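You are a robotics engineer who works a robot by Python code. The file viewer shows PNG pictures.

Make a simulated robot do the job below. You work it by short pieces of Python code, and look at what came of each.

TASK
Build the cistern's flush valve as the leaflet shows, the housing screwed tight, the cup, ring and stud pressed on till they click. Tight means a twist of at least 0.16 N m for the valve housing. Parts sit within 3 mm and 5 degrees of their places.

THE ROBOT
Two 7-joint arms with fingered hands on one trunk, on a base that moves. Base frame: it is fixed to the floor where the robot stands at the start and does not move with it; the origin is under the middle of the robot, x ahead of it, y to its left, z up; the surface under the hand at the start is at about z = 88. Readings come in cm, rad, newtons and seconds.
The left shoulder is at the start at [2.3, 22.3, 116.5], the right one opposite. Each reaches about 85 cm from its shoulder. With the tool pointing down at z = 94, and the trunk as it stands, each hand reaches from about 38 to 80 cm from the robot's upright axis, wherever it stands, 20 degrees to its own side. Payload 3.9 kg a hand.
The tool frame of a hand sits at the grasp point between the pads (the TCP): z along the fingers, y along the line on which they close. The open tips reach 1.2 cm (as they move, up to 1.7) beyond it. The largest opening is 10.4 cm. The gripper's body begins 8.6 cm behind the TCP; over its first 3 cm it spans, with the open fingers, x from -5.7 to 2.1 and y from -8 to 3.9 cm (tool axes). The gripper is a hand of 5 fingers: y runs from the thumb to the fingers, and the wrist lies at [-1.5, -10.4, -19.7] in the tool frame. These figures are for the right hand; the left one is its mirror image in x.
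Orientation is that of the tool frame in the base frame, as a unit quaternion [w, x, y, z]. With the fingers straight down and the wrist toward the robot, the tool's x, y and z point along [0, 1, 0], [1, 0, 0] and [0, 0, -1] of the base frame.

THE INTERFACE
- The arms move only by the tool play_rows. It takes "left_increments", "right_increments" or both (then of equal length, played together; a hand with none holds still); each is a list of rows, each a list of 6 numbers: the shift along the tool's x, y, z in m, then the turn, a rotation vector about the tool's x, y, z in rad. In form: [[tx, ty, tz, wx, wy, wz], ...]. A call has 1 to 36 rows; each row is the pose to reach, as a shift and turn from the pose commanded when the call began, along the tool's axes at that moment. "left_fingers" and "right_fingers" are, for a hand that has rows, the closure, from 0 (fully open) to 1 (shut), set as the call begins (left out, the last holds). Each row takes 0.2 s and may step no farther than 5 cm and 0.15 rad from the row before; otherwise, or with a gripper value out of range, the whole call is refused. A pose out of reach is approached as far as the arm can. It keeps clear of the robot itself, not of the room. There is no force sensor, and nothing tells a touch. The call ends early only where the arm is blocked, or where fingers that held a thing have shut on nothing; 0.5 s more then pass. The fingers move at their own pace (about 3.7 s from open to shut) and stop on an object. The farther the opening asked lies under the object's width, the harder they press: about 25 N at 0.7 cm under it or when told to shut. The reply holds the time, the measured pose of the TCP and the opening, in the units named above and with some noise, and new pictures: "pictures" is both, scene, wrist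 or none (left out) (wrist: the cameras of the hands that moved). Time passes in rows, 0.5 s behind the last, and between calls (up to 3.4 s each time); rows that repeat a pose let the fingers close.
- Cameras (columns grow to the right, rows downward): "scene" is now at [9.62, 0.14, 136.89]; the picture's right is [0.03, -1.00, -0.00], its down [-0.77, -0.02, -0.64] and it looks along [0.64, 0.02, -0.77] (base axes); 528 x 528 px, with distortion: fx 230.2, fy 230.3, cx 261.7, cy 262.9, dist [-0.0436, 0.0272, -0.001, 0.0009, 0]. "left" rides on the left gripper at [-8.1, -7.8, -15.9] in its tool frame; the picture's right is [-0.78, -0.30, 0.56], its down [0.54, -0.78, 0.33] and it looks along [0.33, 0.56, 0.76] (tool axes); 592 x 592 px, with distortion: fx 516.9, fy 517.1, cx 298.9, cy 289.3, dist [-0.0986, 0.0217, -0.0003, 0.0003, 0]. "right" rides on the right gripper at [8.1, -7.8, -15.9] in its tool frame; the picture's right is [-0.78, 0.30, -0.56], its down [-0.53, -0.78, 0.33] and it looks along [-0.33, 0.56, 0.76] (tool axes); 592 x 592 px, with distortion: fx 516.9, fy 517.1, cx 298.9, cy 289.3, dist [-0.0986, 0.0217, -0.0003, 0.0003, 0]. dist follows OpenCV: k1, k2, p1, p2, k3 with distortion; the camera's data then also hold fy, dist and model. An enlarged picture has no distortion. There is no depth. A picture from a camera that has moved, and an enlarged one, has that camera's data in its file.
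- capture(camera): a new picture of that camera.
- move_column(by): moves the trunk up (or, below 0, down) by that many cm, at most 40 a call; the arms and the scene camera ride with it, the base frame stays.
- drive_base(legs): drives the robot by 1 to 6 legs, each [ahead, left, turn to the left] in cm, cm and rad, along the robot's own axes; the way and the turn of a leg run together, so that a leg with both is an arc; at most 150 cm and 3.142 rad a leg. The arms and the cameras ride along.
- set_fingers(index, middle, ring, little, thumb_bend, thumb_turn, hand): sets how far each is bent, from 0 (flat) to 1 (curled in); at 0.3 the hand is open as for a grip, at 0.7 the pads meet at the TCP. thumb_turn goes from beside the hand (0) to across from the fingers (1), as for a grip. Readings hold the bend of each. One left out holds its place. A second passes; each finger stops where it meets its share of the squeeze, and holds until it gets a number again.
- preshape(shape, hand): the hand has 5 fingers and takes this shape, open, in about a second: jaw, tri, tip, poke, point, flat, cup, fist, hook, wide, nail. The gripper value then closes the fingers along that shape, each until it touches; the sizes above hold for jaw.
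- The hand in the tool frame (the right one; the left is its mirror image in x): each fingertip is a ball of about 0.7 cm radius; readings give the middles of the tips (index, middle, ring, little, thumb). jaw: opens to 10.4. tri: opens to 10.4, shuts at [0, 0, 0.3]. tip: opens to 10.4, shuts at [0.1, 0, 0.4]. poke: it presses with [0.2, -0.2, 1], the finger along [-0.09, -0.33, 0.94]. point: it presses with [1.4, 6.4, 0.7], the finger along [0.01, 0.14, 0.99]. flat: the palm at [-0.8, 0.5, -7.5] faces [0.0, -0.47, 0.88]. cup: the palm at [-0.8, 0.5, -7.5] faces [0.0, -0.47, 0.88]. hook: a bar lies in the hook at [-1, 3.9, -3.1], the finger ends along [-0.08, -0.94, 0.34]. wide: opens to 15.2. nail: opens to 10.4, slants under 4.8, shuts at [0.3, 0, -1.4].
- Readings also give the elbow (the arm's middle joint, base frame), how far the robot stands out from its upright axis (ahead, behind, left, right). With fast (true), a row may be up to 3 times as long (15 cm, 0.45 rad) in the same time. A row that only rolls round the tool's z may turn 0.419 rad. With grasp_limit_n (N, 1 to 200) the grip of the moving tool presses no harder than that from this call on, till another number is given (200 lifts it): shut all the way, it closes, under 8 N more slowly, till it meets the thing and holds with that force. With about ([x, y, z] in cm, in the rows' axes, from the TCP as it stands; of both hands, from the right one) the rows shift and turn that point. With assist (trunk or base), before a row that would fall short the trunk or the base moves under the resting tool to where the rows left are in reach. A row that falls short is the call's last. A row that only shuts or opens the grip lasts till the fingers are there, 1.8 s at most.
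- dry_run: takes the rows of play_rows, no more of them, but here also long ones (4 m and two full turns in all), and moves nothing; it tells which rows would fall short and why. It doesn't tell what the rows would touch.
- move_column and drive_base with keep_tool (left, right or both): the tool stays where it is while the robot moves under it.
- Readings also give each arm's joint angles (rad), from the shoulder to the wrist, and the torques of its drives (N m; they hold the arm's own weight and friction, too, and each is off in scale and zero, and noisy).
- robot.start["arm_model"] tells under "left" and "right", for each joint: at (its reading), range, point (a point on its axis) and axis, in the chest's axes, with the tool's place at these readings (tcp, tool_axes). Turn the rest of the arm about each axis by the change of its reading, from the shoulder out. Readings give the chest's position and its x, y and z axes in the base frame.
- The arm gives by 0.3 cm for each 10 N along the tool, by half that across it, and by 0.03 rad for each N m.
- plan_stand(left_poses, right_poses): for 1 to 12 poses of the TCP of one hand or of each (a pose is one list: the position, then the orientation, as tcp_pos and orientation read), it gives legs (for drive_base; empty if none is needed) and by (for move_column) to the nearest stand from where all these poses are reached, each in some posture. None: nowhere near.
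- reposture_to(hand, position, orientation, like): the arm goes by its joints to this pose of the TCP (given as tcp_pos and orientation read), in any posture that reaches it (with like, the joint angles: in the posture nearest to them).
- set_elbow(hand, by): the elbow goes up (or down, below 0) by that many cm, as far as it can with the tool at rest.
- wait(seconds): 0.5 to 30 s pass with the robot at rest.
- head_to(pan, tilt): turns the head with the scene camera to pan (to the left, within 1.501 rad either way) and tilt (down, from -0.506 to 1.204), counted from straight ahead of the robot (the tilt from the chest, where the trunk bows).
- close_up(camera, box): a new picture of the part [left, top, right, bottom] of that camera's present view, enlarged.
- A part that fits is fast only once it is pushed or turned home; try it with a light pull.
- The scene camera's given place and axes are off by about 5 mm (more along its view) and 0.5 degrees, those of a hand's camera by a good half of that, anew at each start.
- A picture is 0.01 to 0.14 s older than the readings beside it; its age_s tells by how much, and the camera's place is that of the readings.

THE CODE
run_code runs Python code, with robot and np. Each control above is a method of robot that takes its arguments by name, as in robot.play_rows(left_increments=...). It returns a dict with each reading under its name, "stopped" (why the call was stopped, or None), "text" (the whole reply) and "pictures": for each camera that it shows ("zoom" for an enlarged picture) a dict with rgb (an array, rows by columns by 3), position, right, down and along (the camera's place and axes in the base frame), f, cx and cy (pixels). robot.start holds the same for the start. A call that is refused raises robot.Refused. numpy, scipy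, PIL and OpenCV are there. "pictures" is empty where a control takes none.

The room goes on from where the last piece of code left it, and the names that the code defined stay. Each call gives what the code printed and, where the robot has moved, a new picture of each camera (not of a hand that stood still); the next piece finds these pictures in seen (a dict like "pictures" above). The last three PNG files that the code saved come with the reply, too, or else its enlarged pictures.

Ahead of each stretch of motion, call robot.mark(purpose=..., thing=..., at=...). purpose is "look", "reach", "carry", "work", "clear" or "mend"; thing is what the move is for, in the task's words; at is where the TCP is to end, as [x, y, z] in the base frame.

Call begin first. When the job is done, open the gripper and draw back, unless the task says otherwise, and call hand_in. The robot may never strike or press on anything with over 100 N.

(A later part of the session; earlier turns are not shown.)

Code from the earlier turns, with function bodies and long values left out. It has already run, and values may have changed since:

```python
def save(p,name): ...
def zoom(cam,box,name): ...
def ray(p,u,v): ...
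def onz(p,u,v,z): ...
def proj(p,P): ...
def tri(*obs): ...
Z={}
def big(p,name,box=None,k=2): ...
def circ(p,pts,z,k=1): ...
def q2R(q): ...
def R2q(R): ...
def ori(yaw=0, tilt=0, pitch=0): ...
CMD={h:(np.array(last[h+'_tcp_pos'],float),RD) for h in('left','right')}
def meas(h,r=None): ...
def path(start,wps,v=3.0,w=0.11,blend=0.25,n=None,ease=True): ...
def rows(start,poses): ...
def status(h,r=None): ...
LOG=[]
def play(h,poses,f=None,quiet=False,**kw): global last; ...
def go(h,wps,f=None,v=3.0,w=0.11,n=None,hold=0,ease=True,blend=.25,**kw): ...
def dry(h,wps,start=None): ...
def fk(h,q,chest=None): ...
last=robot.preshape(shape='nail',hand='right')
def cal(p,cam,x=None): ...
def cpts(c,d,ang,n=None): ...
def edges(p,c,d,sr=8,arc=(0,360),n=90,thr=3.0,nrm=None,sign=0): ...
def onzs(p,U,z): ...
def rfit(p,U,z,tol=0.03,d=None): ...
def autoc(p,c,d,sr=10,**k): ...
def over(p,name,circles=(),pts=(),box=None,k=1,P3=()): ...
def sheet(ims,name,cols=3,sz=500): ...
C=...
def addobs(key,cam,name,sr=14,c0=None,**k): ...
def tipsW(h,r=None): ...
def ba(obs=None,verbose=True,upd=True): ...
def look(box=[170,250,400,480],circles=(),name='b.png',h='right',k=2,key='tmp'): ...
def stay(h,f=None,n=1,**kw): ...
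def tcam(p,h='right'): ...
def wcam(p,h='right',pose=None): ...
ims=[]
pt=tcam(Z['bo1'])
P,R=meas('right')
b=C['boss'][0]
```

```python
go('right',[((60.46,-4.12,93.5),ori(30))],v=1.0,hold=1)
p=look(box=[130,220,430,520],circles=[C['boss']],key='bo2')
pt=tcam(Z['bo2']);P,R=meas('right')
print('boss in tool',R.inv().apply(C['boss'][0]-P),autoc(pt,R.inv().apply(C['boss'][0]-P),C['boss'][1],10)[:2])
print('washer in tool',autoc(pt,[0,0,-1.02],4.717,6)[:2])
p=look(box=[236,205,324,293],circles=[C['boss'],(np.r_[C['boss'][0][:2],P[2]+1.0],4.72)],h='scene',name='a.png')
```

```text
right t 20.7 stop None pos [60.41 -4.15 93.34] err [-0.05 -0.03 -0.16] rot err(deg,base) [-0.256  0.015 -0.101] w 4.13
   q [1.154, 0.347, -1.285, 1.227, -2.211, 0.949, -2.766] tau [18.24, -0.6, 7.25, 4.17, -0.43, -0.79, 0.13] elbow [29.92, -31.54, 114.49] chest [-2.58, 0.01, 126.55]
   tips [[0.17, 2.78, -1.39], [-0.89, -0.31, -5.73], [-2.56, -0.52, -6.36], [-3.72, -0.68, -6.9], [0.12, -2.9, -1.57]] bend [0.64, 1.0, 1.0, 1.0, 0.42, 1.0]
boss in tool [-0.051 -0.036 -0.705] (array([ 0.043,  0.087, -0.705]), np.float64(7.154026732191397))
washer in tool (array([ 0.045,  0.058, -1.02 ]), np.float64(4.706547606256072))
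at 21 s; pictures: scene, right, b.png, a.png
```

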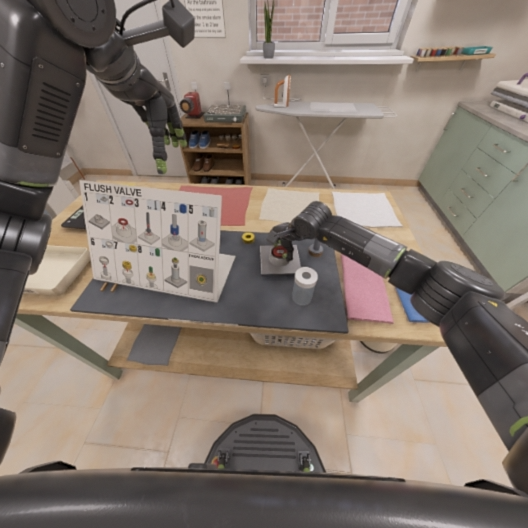

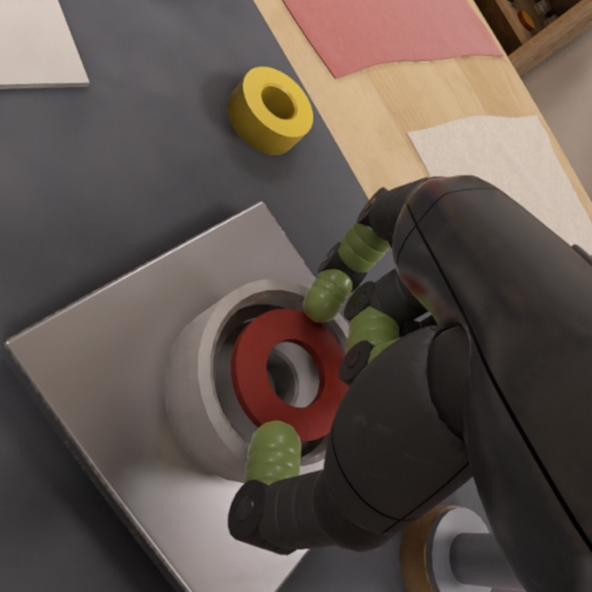

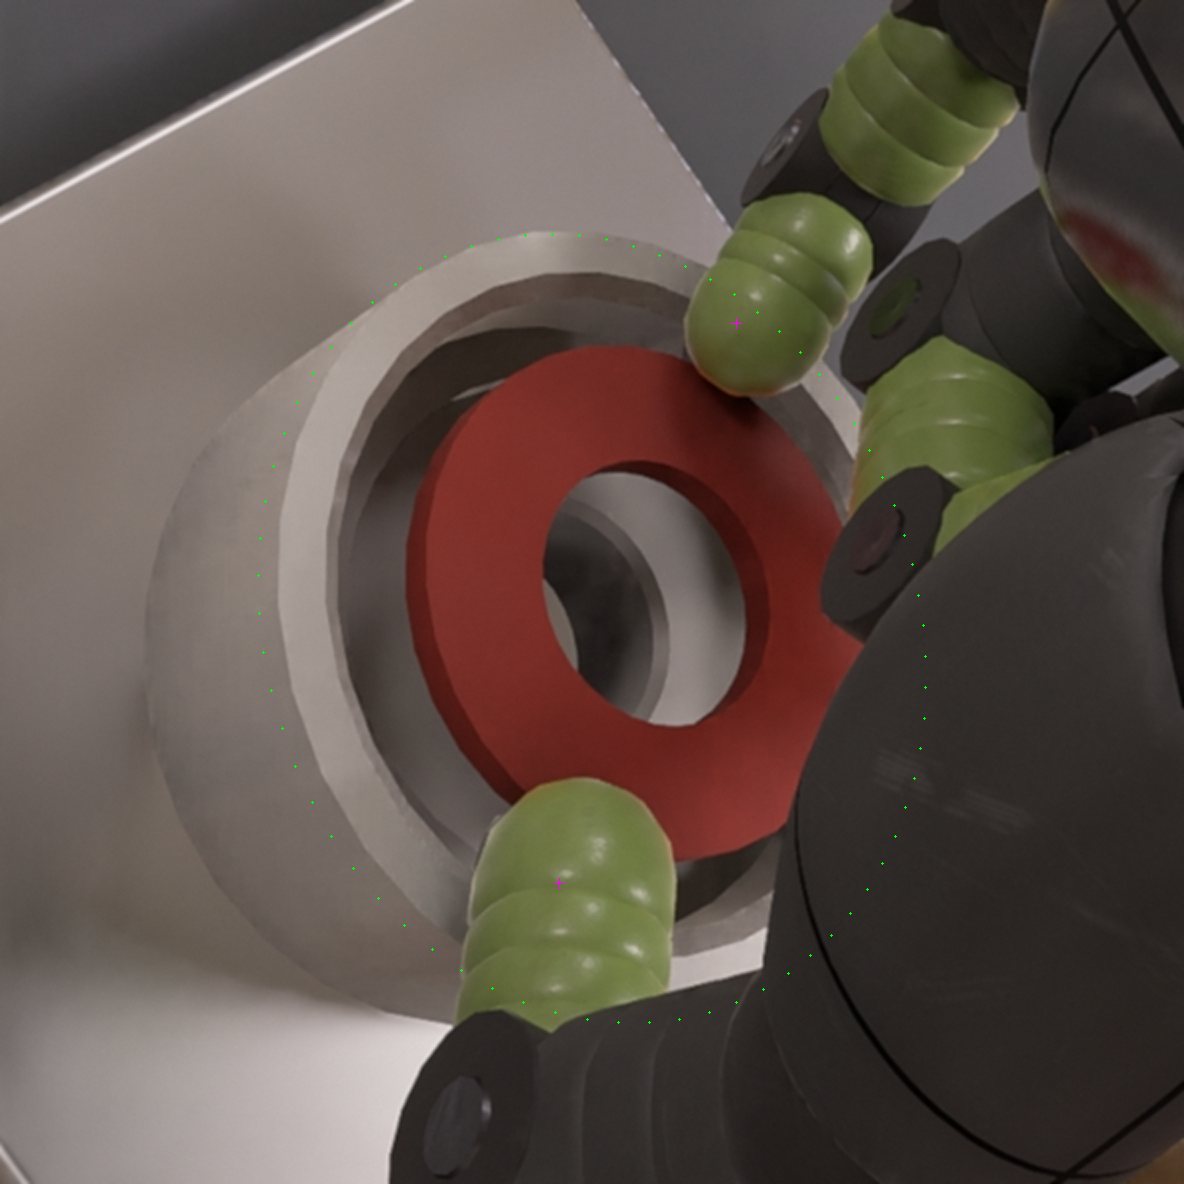

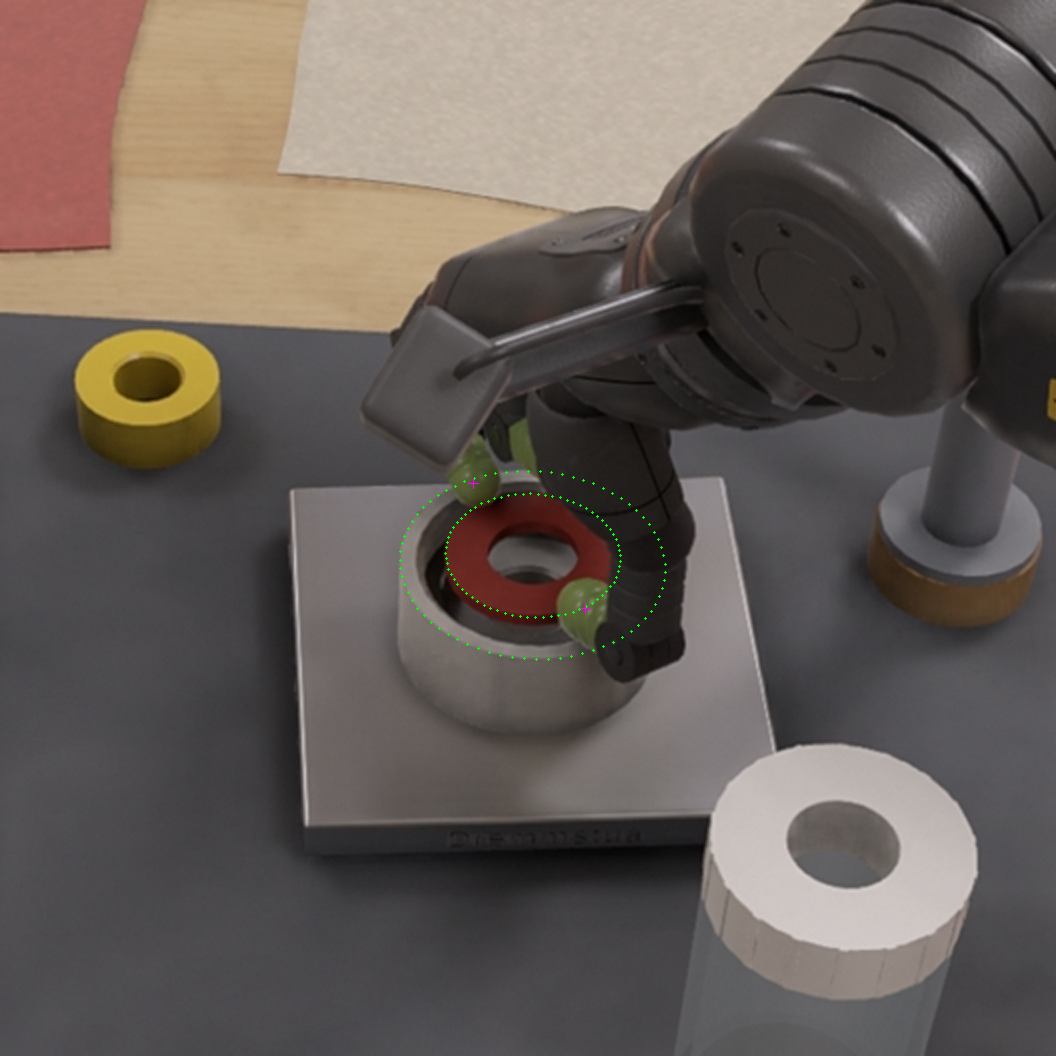

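```python
robot.mark(purpose='clear',thing='red washer',at=[60.4,-4.15,93.8])
go('right',[((60.46,-4.12,93.85),ori(30))],f=0.5,n=3,hold=1)
b=C['boss'][0]
p=look(box=[130,220,430,520],circles=[C['boss'],(b-[0,0,1.22],4.72)],key='bo2')
p=look(box=[236,205,324,293],circles=[C['boss'],(b-[0,0,1.22],4.72)],h='scene',name='a.png')
```

```text
right t 22.0 stop None pos [60.48 -4.22 93.74] err [ 0.02 -0.1  -0.11] rot err(deg,base) [-0.256  0.015 -0.101] w 5.22
   q [1.161, 0.349, -1.283, 1.232, -2.206, 0.956, -2.766] tau [18.14, -0.94, 7.42, 3.86, -0.44, -0.8, 0.09] elbow [30.15, -31.42, 114.69] chest [-2.59, 0.01, 126.55]
   tips [[-0.09, 3.34, -1.08], [-0.91, -0.37, -4.79], [-2.44, -0.79, -5.7], [-3.71, -0.75, -6.5], [0.07, -3.38, -1.13]] bend [0.57, 0.93, 0.96, 0.98, 0.38, 1.0]
at 22 s; pictures: scene, right, b.png, a.png
```

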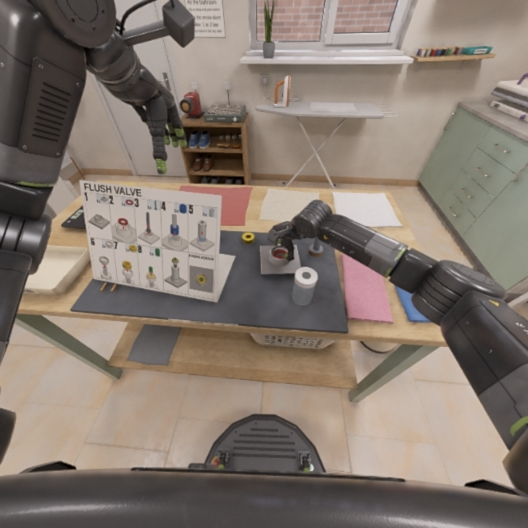

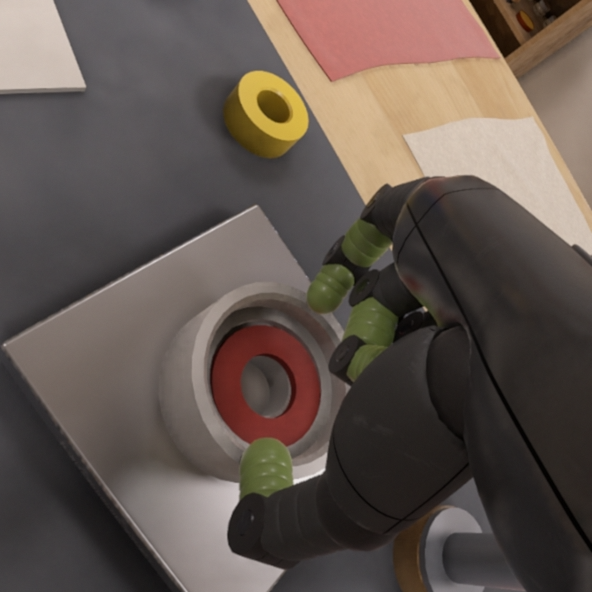

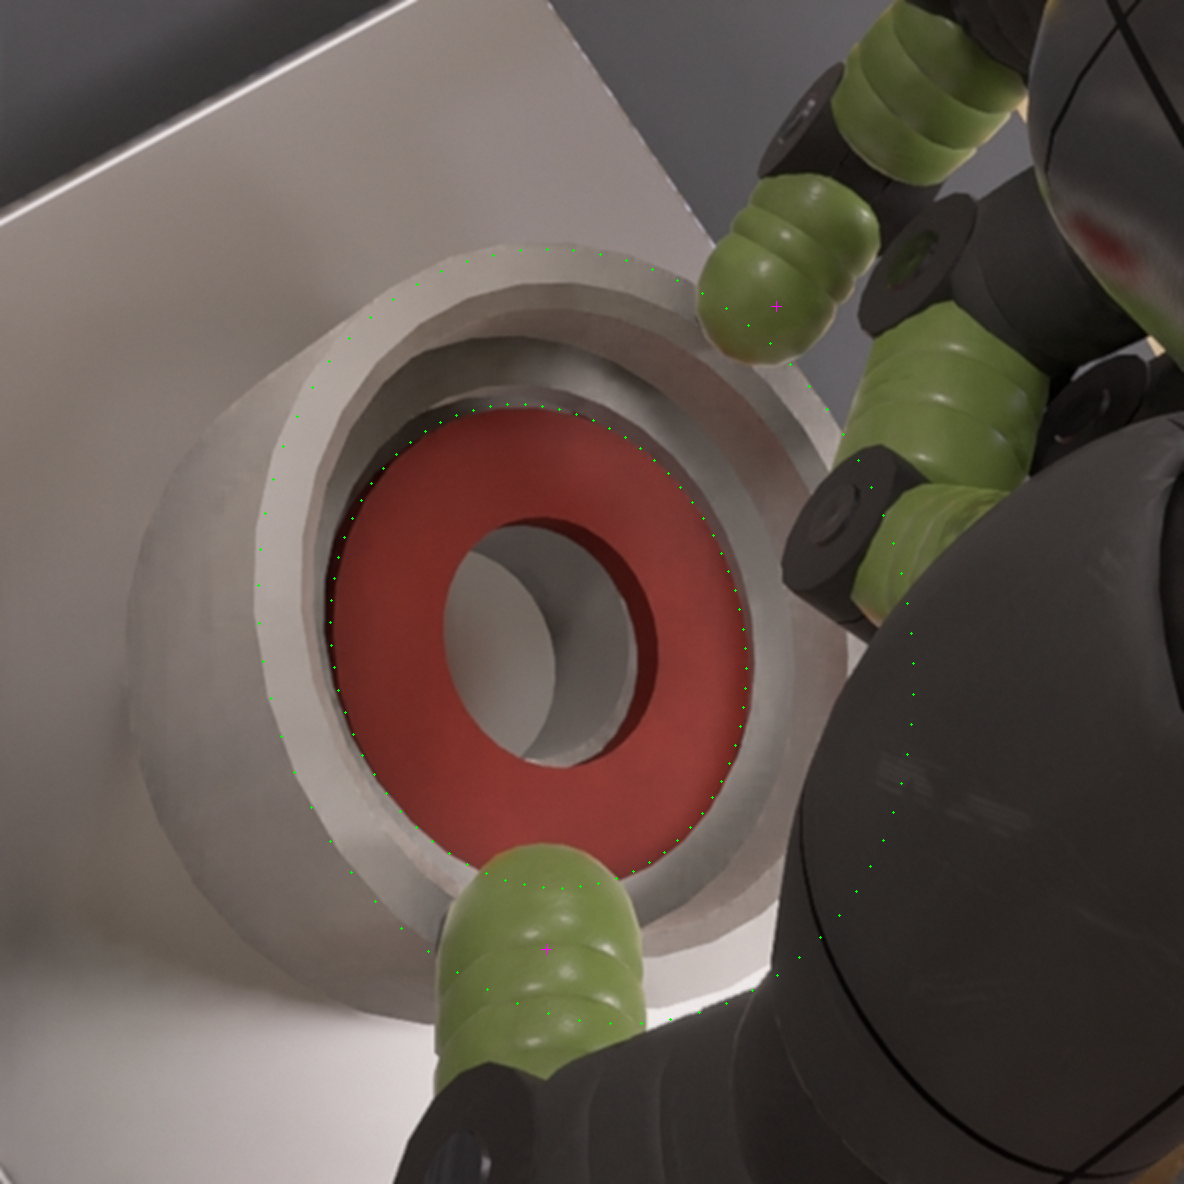

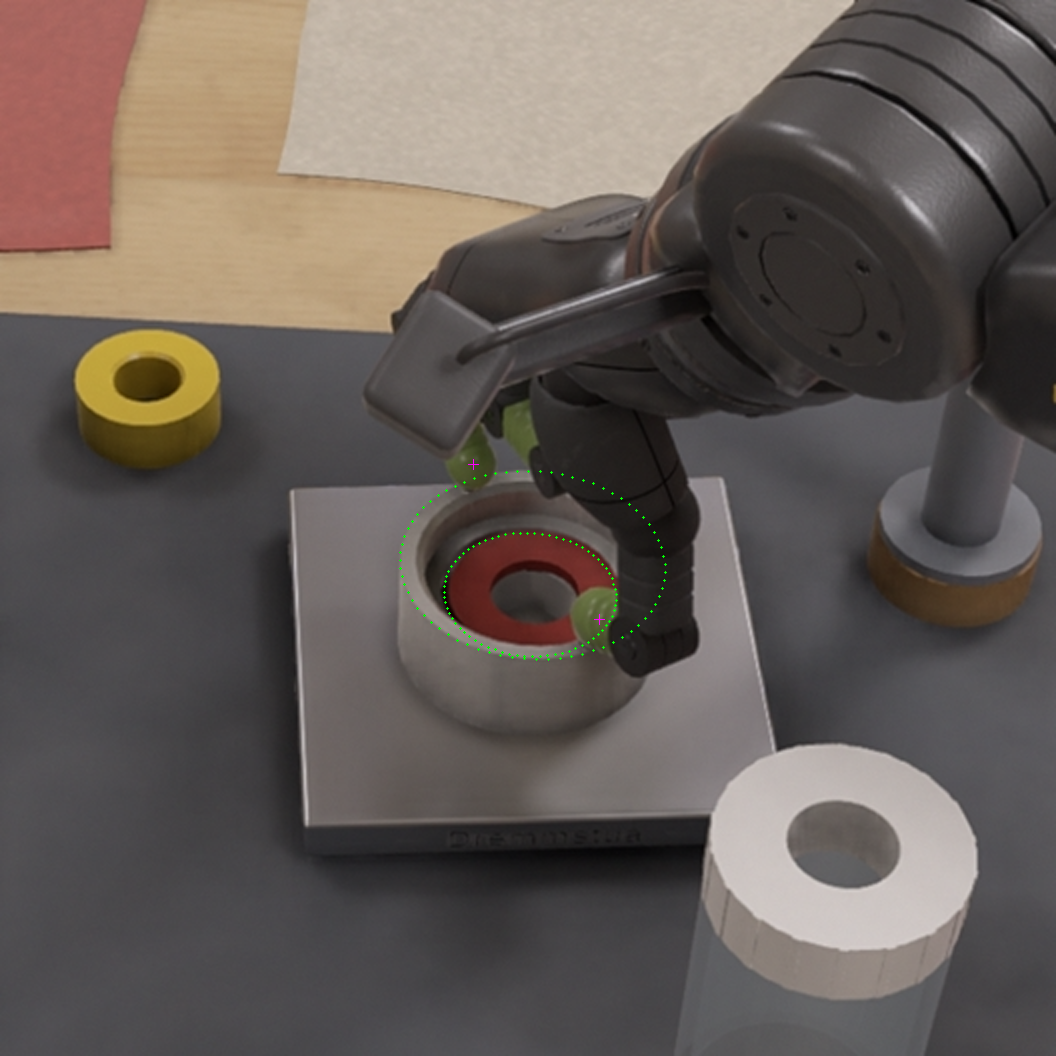

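```python
robot.mark(purpose='reach',thing='stem',at=[65.03,-16.64,104.2])
go('right',[((60.8,-5,109.5),ori(30)),((65.08,-16.58,109),ori(30))],blend=.45)
last=robot.preshape(shape='tri',hand='right')
p=look(box=[130,280,350,500],circles=[C['stop'],C['flange']],key='st1',name='a.png');addobs('st1','right','stop',12,sign=1)
go('right',[((65.08,-16.58,104.3),ori(30))],f=0.62,v=1.0,hold=3,grasp_limit_n=12)
p=look(box=[170,250,400,480],circles=[C['stop'],C['flange']],key='st2')
```

```text
!!! t: 25.4
left_tcp_pos: [51.07, 18.36, 129.03]
left_orientation: [0.001, 0.707, 0.707, 0.001]
left_width: 10.37
left_shape: jaw
left_bend: [0.3, 0.3, 0.3, 0.3, 0.3, 0.97]
left_fingertips: [[-0.6, 5.78, 0.38], [1.1, 5.91, 0.33], [2.81, 6.02, 0.04], [4.36, 5.68, -1.89], [0.0, -5.98, 0.14]]
left_joint angles: [1.504, 0.517, -0.696, 1.676, 0.944, -2.012, 0.733]
left_joint torques: [15.33, 0.69, 4.61, 0.93, -0.48, 0.62, -0.11]
left_elbow: [30.22, 37.23, 126.63]
right_tcp_pos: [64.32, -14.78, 108.93]
right_orientation: [0.0, 0.501, 0.865, -0.003]
right_width: 5.22
right_shape: nail
right_bend: [0.57, 0.93, 0.95, 0.96, 0.38, 1.0]
right_fingertips: [[-0.09, 3.34, -1.08], [-0.91, -0.37, -4.79], [-2.49, -0.74, -5.65], [-3.73, -0.82, -6.22], [0.07, -3.38, -1.13]]
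right_joint angles: [1.665, 0.538, -1.67, 1.173, -1.564, 0.916, -3.002]
right_joint torques: [18.72, -1.35, 8.07, 0.75, -0.31, -0.81, 0.09]
right_elbow: [30.21, -37.26, 129.15]
right hand out of reach, approached as far as the arm can: row 11 (row 11: joint 7 at its end (1 is at the shoulder); short by 1.5 cm and 0.0 rad)
right joints allow a turn about the tool's z of: [1.92, 0.0]
trunk travel left (down, up): [-38.1, 1.1]
robot x, y, heading: [0.03, -0.42, 0.002]
stands out: [70.4, 30.8, 45.3, 44.4]
chest position: [-2.55, -0.07, 126.74]
chest axes: [[1.0, -0.0001, -0.0032], [0.0001, 1.0, 0.0], [0.0032, 0.0, 1.0]]
head pan, tilt: [0.026, 0.829]
right t 25.4 stop None pos [ 64.32 -14.78 108.93] err [-0.76  1.8  -0.07] rot err(deg,base) [-0.298  0.172 -0.158] w 5.22
   q [1.665, 0.538, -1.67, 1.173, -1.564, 0.916, -3.002] tau [18.72, -1.35, 8.07, 0.75, -0.31, -0.81, 0.09] elbow [30.21, -37.26, 129.15] chest [-2.55, -0.07, 126.74]
   tips [[-0.09, 3.34, -1.08], [-0.91, -0.37, -4.79], [-2.49, -0.74, -5.65], [-3.73, -0.82, -6.22], [0.07, -3.38, -1.13]] bend [0.57, 0.93, 0.95, 0.96, 0.38, 1.0]
st1 stop [ 65.108 -16.883 105.903] 1.593 90
right t 29.2 stop None pos [ 64.21 -14.69 104.39] err [-0.87  1.89  0.09] rot err(deg,base) [-0.199  0.115 -0.158] w 4.06
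   q [1.588, 0.538, -1.689, 1.173, -1.609, 0.838, -2.991] tau [19.72, -1.26, 7.89, 0.99, -0.28, -0.8, 0.11] elbow [30.13, -37.44, 127.19] chest [-2.53, -0.07, 126.74]
   tips [[0.87, 2.66, 0.44], [-0.83, 2.74, 0.39], [-2.47, -0.69, -5.59], [-3.58, -0.79, -6.25], [-0.01, -2.83, 0.25]] bend [0.55, 0.55, 0.95, 0.96, 0.53, 1.0]
at 29 s; pictures: scene, right, a.png, b.png
```

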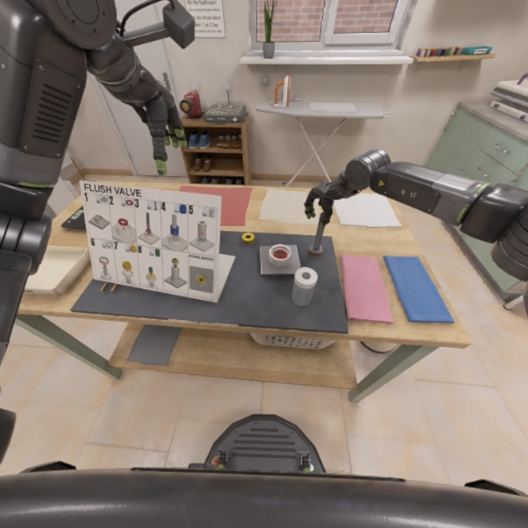

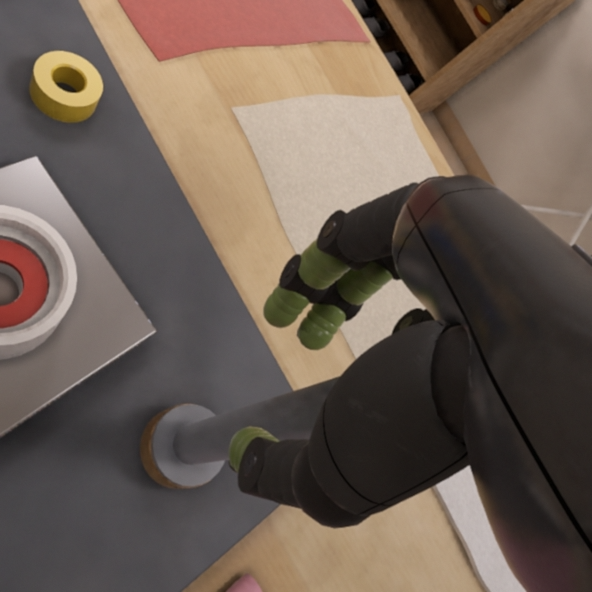

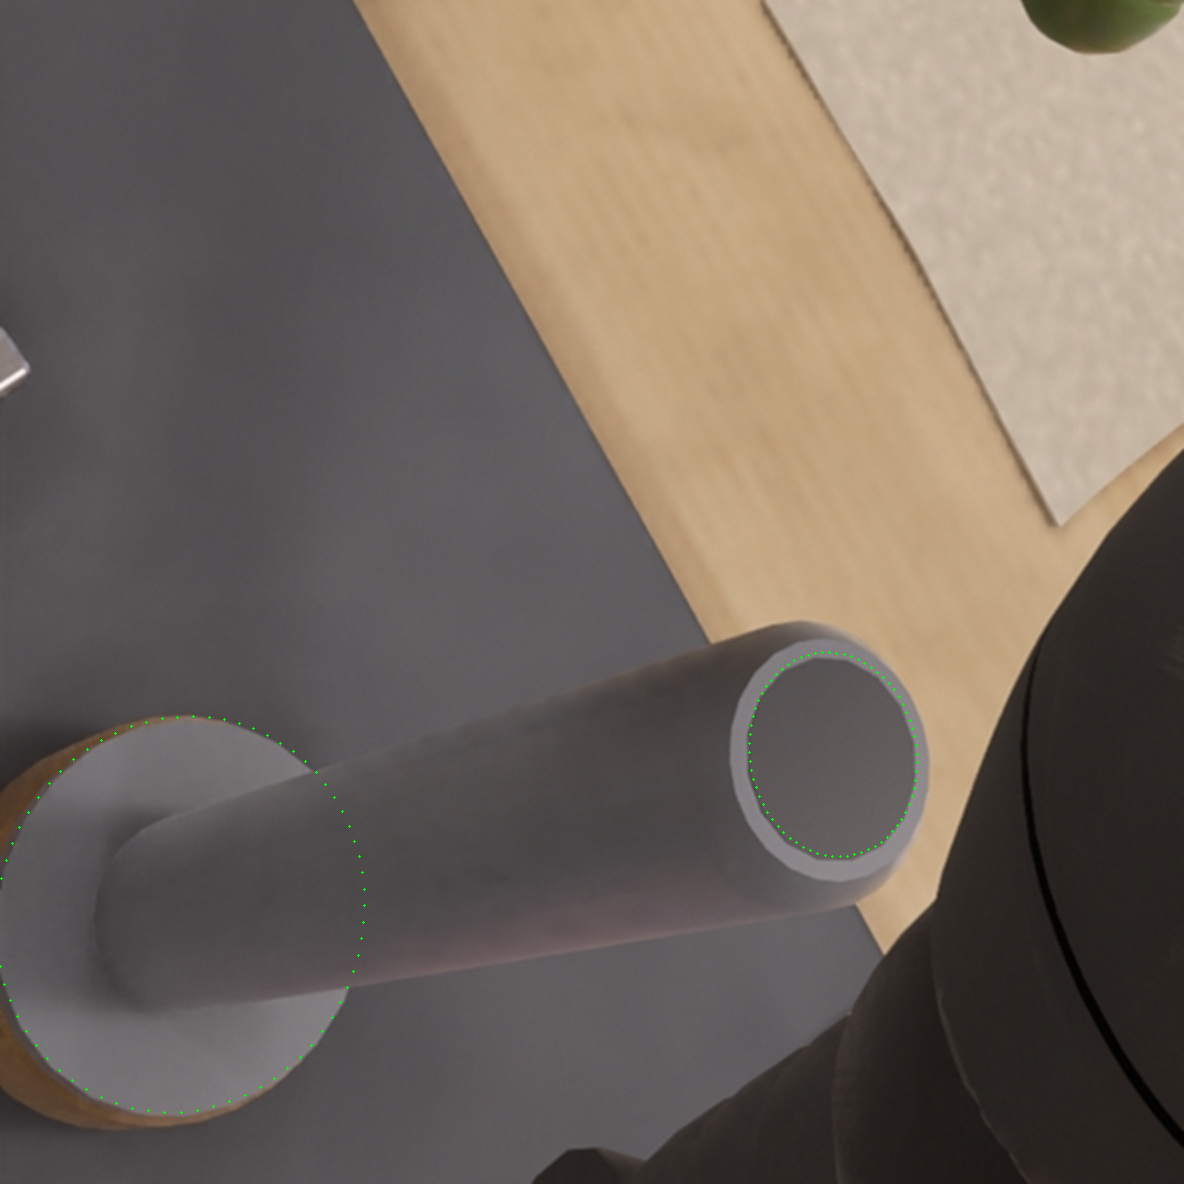

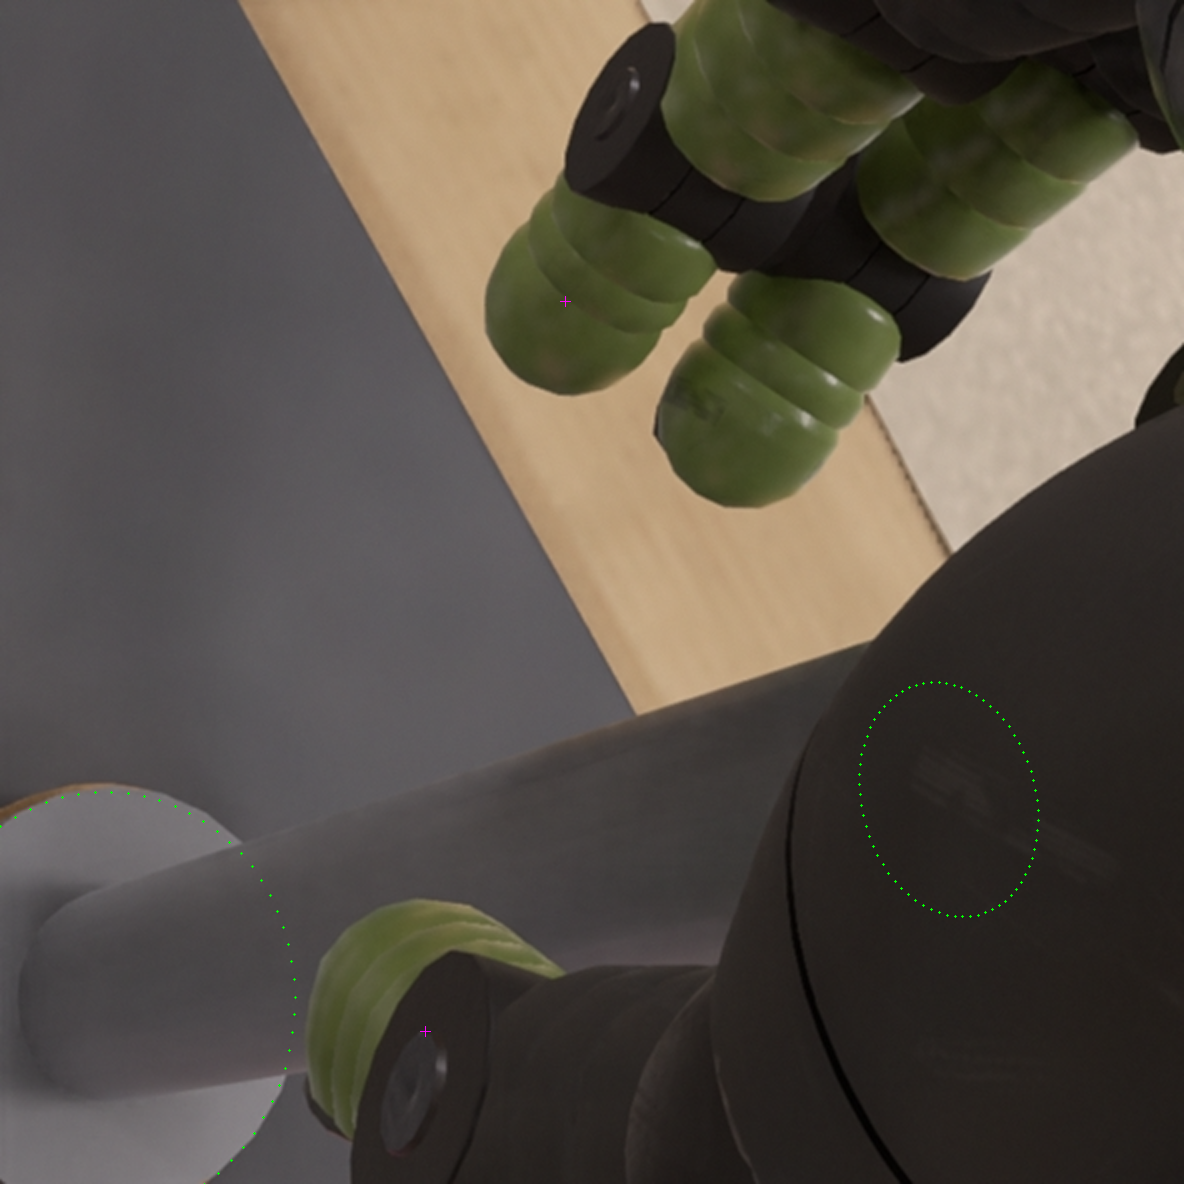

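```python
def resync(h):
    CMD[h]=meas(h)
class Short(Exception):pass
def play(h,poses,f=None,quiet=False,check=True,**kw):
    global last
    for i in range(0,len(poses),36):
        ch=poses[i:i+36];a={h+'_increments':rows(CMD[h],ch)}
        if check:
            d=robot.dry_run(**a)
            if 'every row is in reach' not in d['text']: raise Short('DRY: '+d['text'])
        if f is not None and i==0:a[h+'_fingers']=float(f)
        last=robot.play_rows(**a,**kw);CMD[h]=ch[-1];LOG.append((h,CMD[h],{k:v for k,v in last.items() if k!='pictures'}))
        if last['stopped'] or 'short' in last['text']:
            status(h);resync(h);raise Short(last['text'])
    if not quiet:status(h)
    return last
CMD['right']=(np.array([64.25,-14.72,104.38]),ori(29.85))
robot.mark(purpose='reach',thing='stem',at=[65.15,-16.85,104.3])
go('right',[((65.17,-16.85,104.3),ori(12))],v=1.0,w=.09)
p=look(circles=[C['stop'],C['flange']],name='a.png')
if np.linalg.norm(meas('right')[0][:2]-[65.17,-16.85])<0.2:
    stay('right',1.0,3,grasp_limit_n=12)
p=look(box=[130,250,400,520],circles=[C['stop'],C['flange']])
```

```text
right t 30.6 stop None pos [ 65.2  -16.93 104.25] err [ 0.03 -0.08 -0.05] rot err(deg,base) [0.055 0.25  0.179] w 4.14
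   q [1.628, 0.536, -1.765, 1.208, -1.813, 0.867, -2.543] tau [19.83, -1.83, 7.54, 1.0, -0.58, -0.65, 0.09] elbow [30.48, -37.26, 128.03] chest [-2.53, -0.07, 126.74]
   tips [[0.87, 2.66, 0.44], [-0.83, 2.74, 0.39], [-2.47, -0.69, -5.59], [-3.58, -0.79, -6.25], [-0.01, -2.83, 0.25]] bend [0.55, 0.55, 0.95, 0.96, 0.53, 1.0]
right t 33.2 stop None pos [ 65.2  -16.92 104.26] err [ 0.03 -0.07 -0.04] rot err(deg,base) [-0.017  0.161  0.251] w 1.57
   q [1.63, 0.536, -1.766, 1.21, -1.813, 0.867, -2.545] tau [19.19, -0.83, 7.81, 0.88, -0.52, -0.73, 0.18] elbow [30.48, -37.26, 128.03] chest [-2.53, -0.07, 126.74]
   tips [[0.94, 1.2, 0.36], [-0.94, 1.29, 0.4], [-2.5, -0.49, -6.4], [-3.58, -0.71, -6.91], [-0.01, -1.75, 0.31]] bend [0.66, 0.65, 1.0, 1.0, 0.62, 1.0]
at 33 s; pictures: scene, right, a.png, b.png
```

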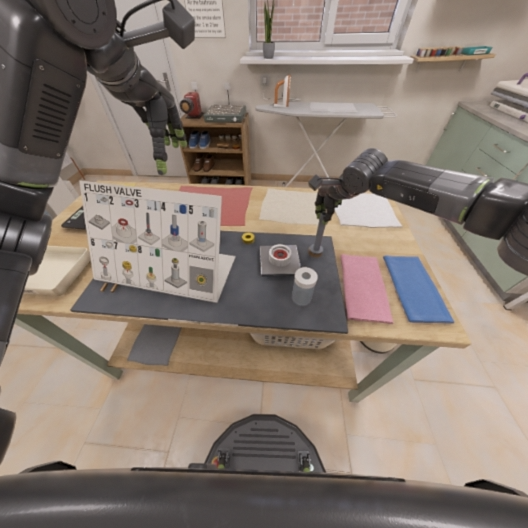

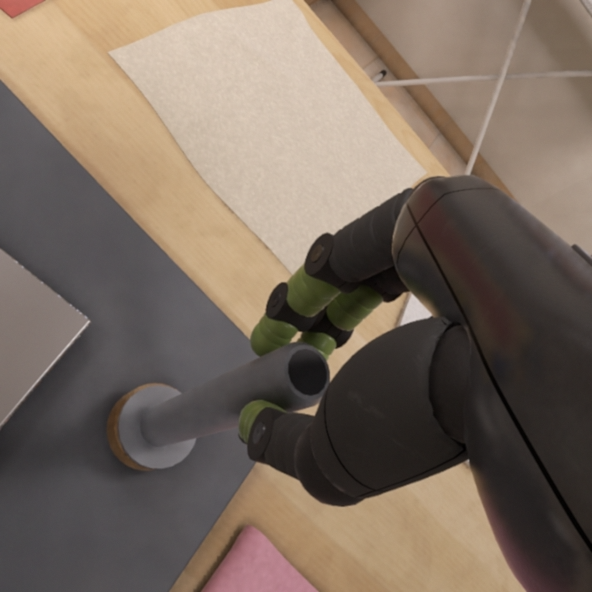

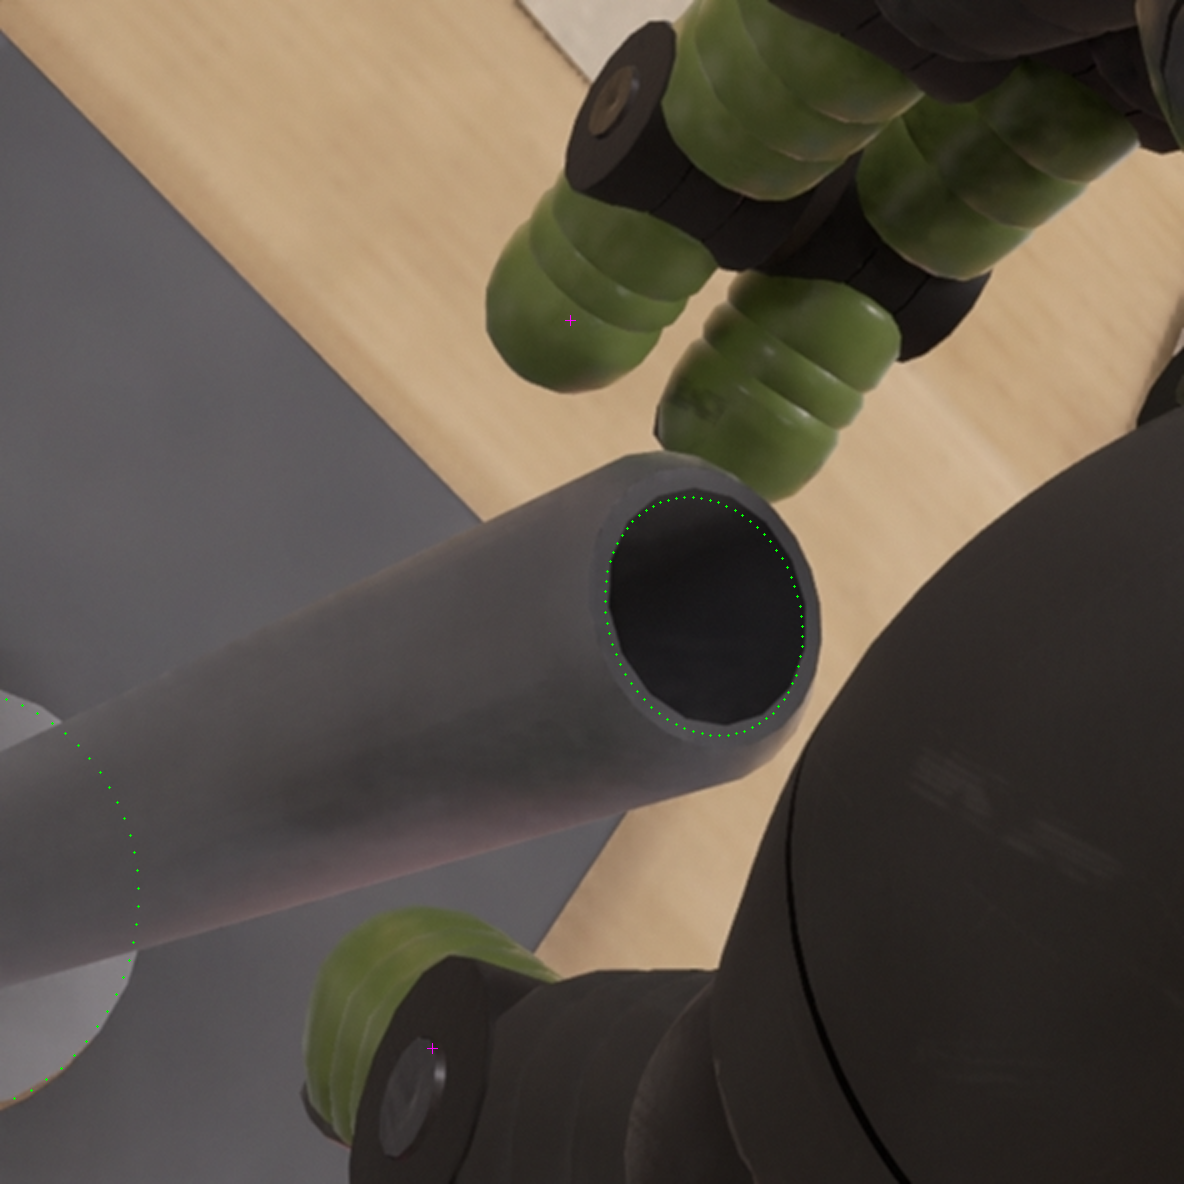

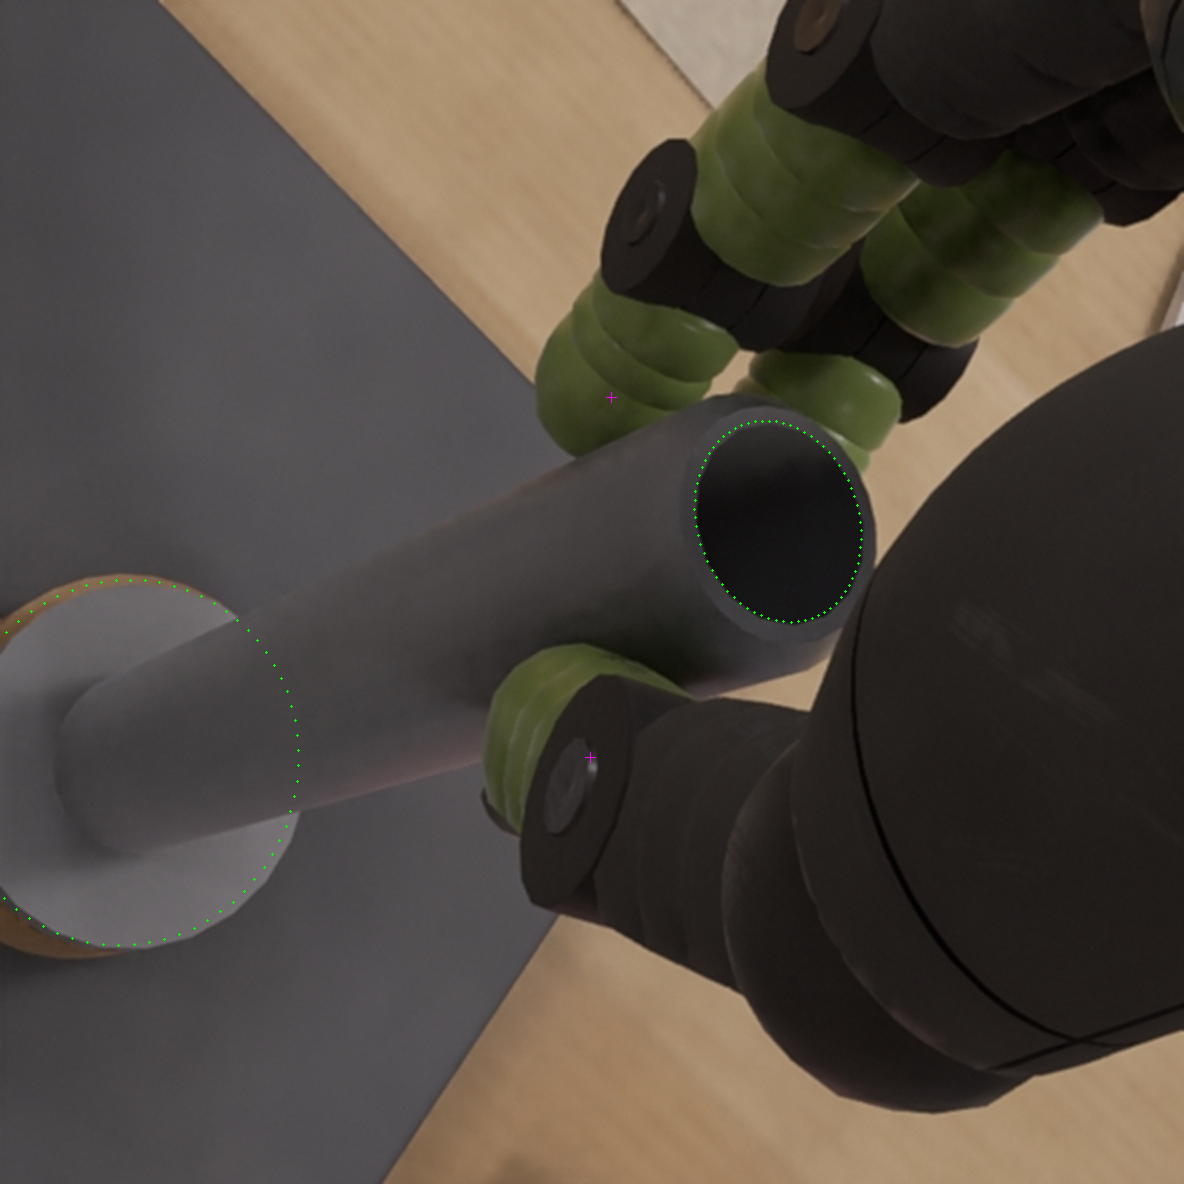

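```python
robot.mark(purpose='carry',thing='stem',at=[60.4,-4.2,106.1])
go('right',[((65.17,-16.85,111.3),ori(12)),((60.45,-4.2,110.3),ori(12))],v=2.0,blend=.45,hold=1)
P,R=meas('right');fl=P+R.apply([0,0,12.97]);tp=P+R.apply([0,0,-1.65])
p=look(box=[60,290,340,570],circles=[(tp,1.6),(fl,4.585),C['boss']],key='sm1')
ps=look(box=[236,205,324,293],circles=[(tp,1.6),(fl,4.585),C['boss']],h='scene',name='a.png',key='sm1s')
print(autoc(p,fl,4.585,15)[:2],autoc(p,*C['boss'],8)[:2],autoc(p,tp,1.6,10,sign=1)[:2]);print(autoc(ps,fl,4.585,6)[:2],autoc(ps,*C['boss'],4)[:2])
```

```text
right t 36.8 stop None pos [ 60.4   -4.21 110.37] err [-0.05 -0.01  0.07] rot err(deg,base) [-0.017  0.161  0.251] w 1.57
   q [1.768, 0.356, -1.772, 1.365, -1.869, 1.044, -2.213] tau [18.41, -0.34, 8.05, -0.3, -0.72, -0.66, 0.06] elbow [32.04, -31.88, 132.39] chest [-2.72, -0.01, 126.57]
   tips [[0.94, 1.2, 0.36], [-0.94, 1.29, 0.4], [-2.47, -0.44, -6.63], [-3.71, -0.53, -7.12], [0.01, -1.63, 0.24]] bend [0.67, 0.65, 1.0, 1.0, 0.62, 1.0]
(array([60.074, -4.145, 97.4  ]), np.float64(4.635047966492362)) (array([60.543, -4.214, 94.045]), np.float64(7.185328238176214)) (array([ 60.401,  -4.265, 112.02 ]), np.float64(1.5754051213339713))
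(array([60.027, -4.179, 97.4  ]), np.float64(4.542423443768902)) (array([60.43 , -4.205, 94.045]), np.float64(7.178371741926927))
at 37 s; pictures: scene, right, b.png, a.png
```

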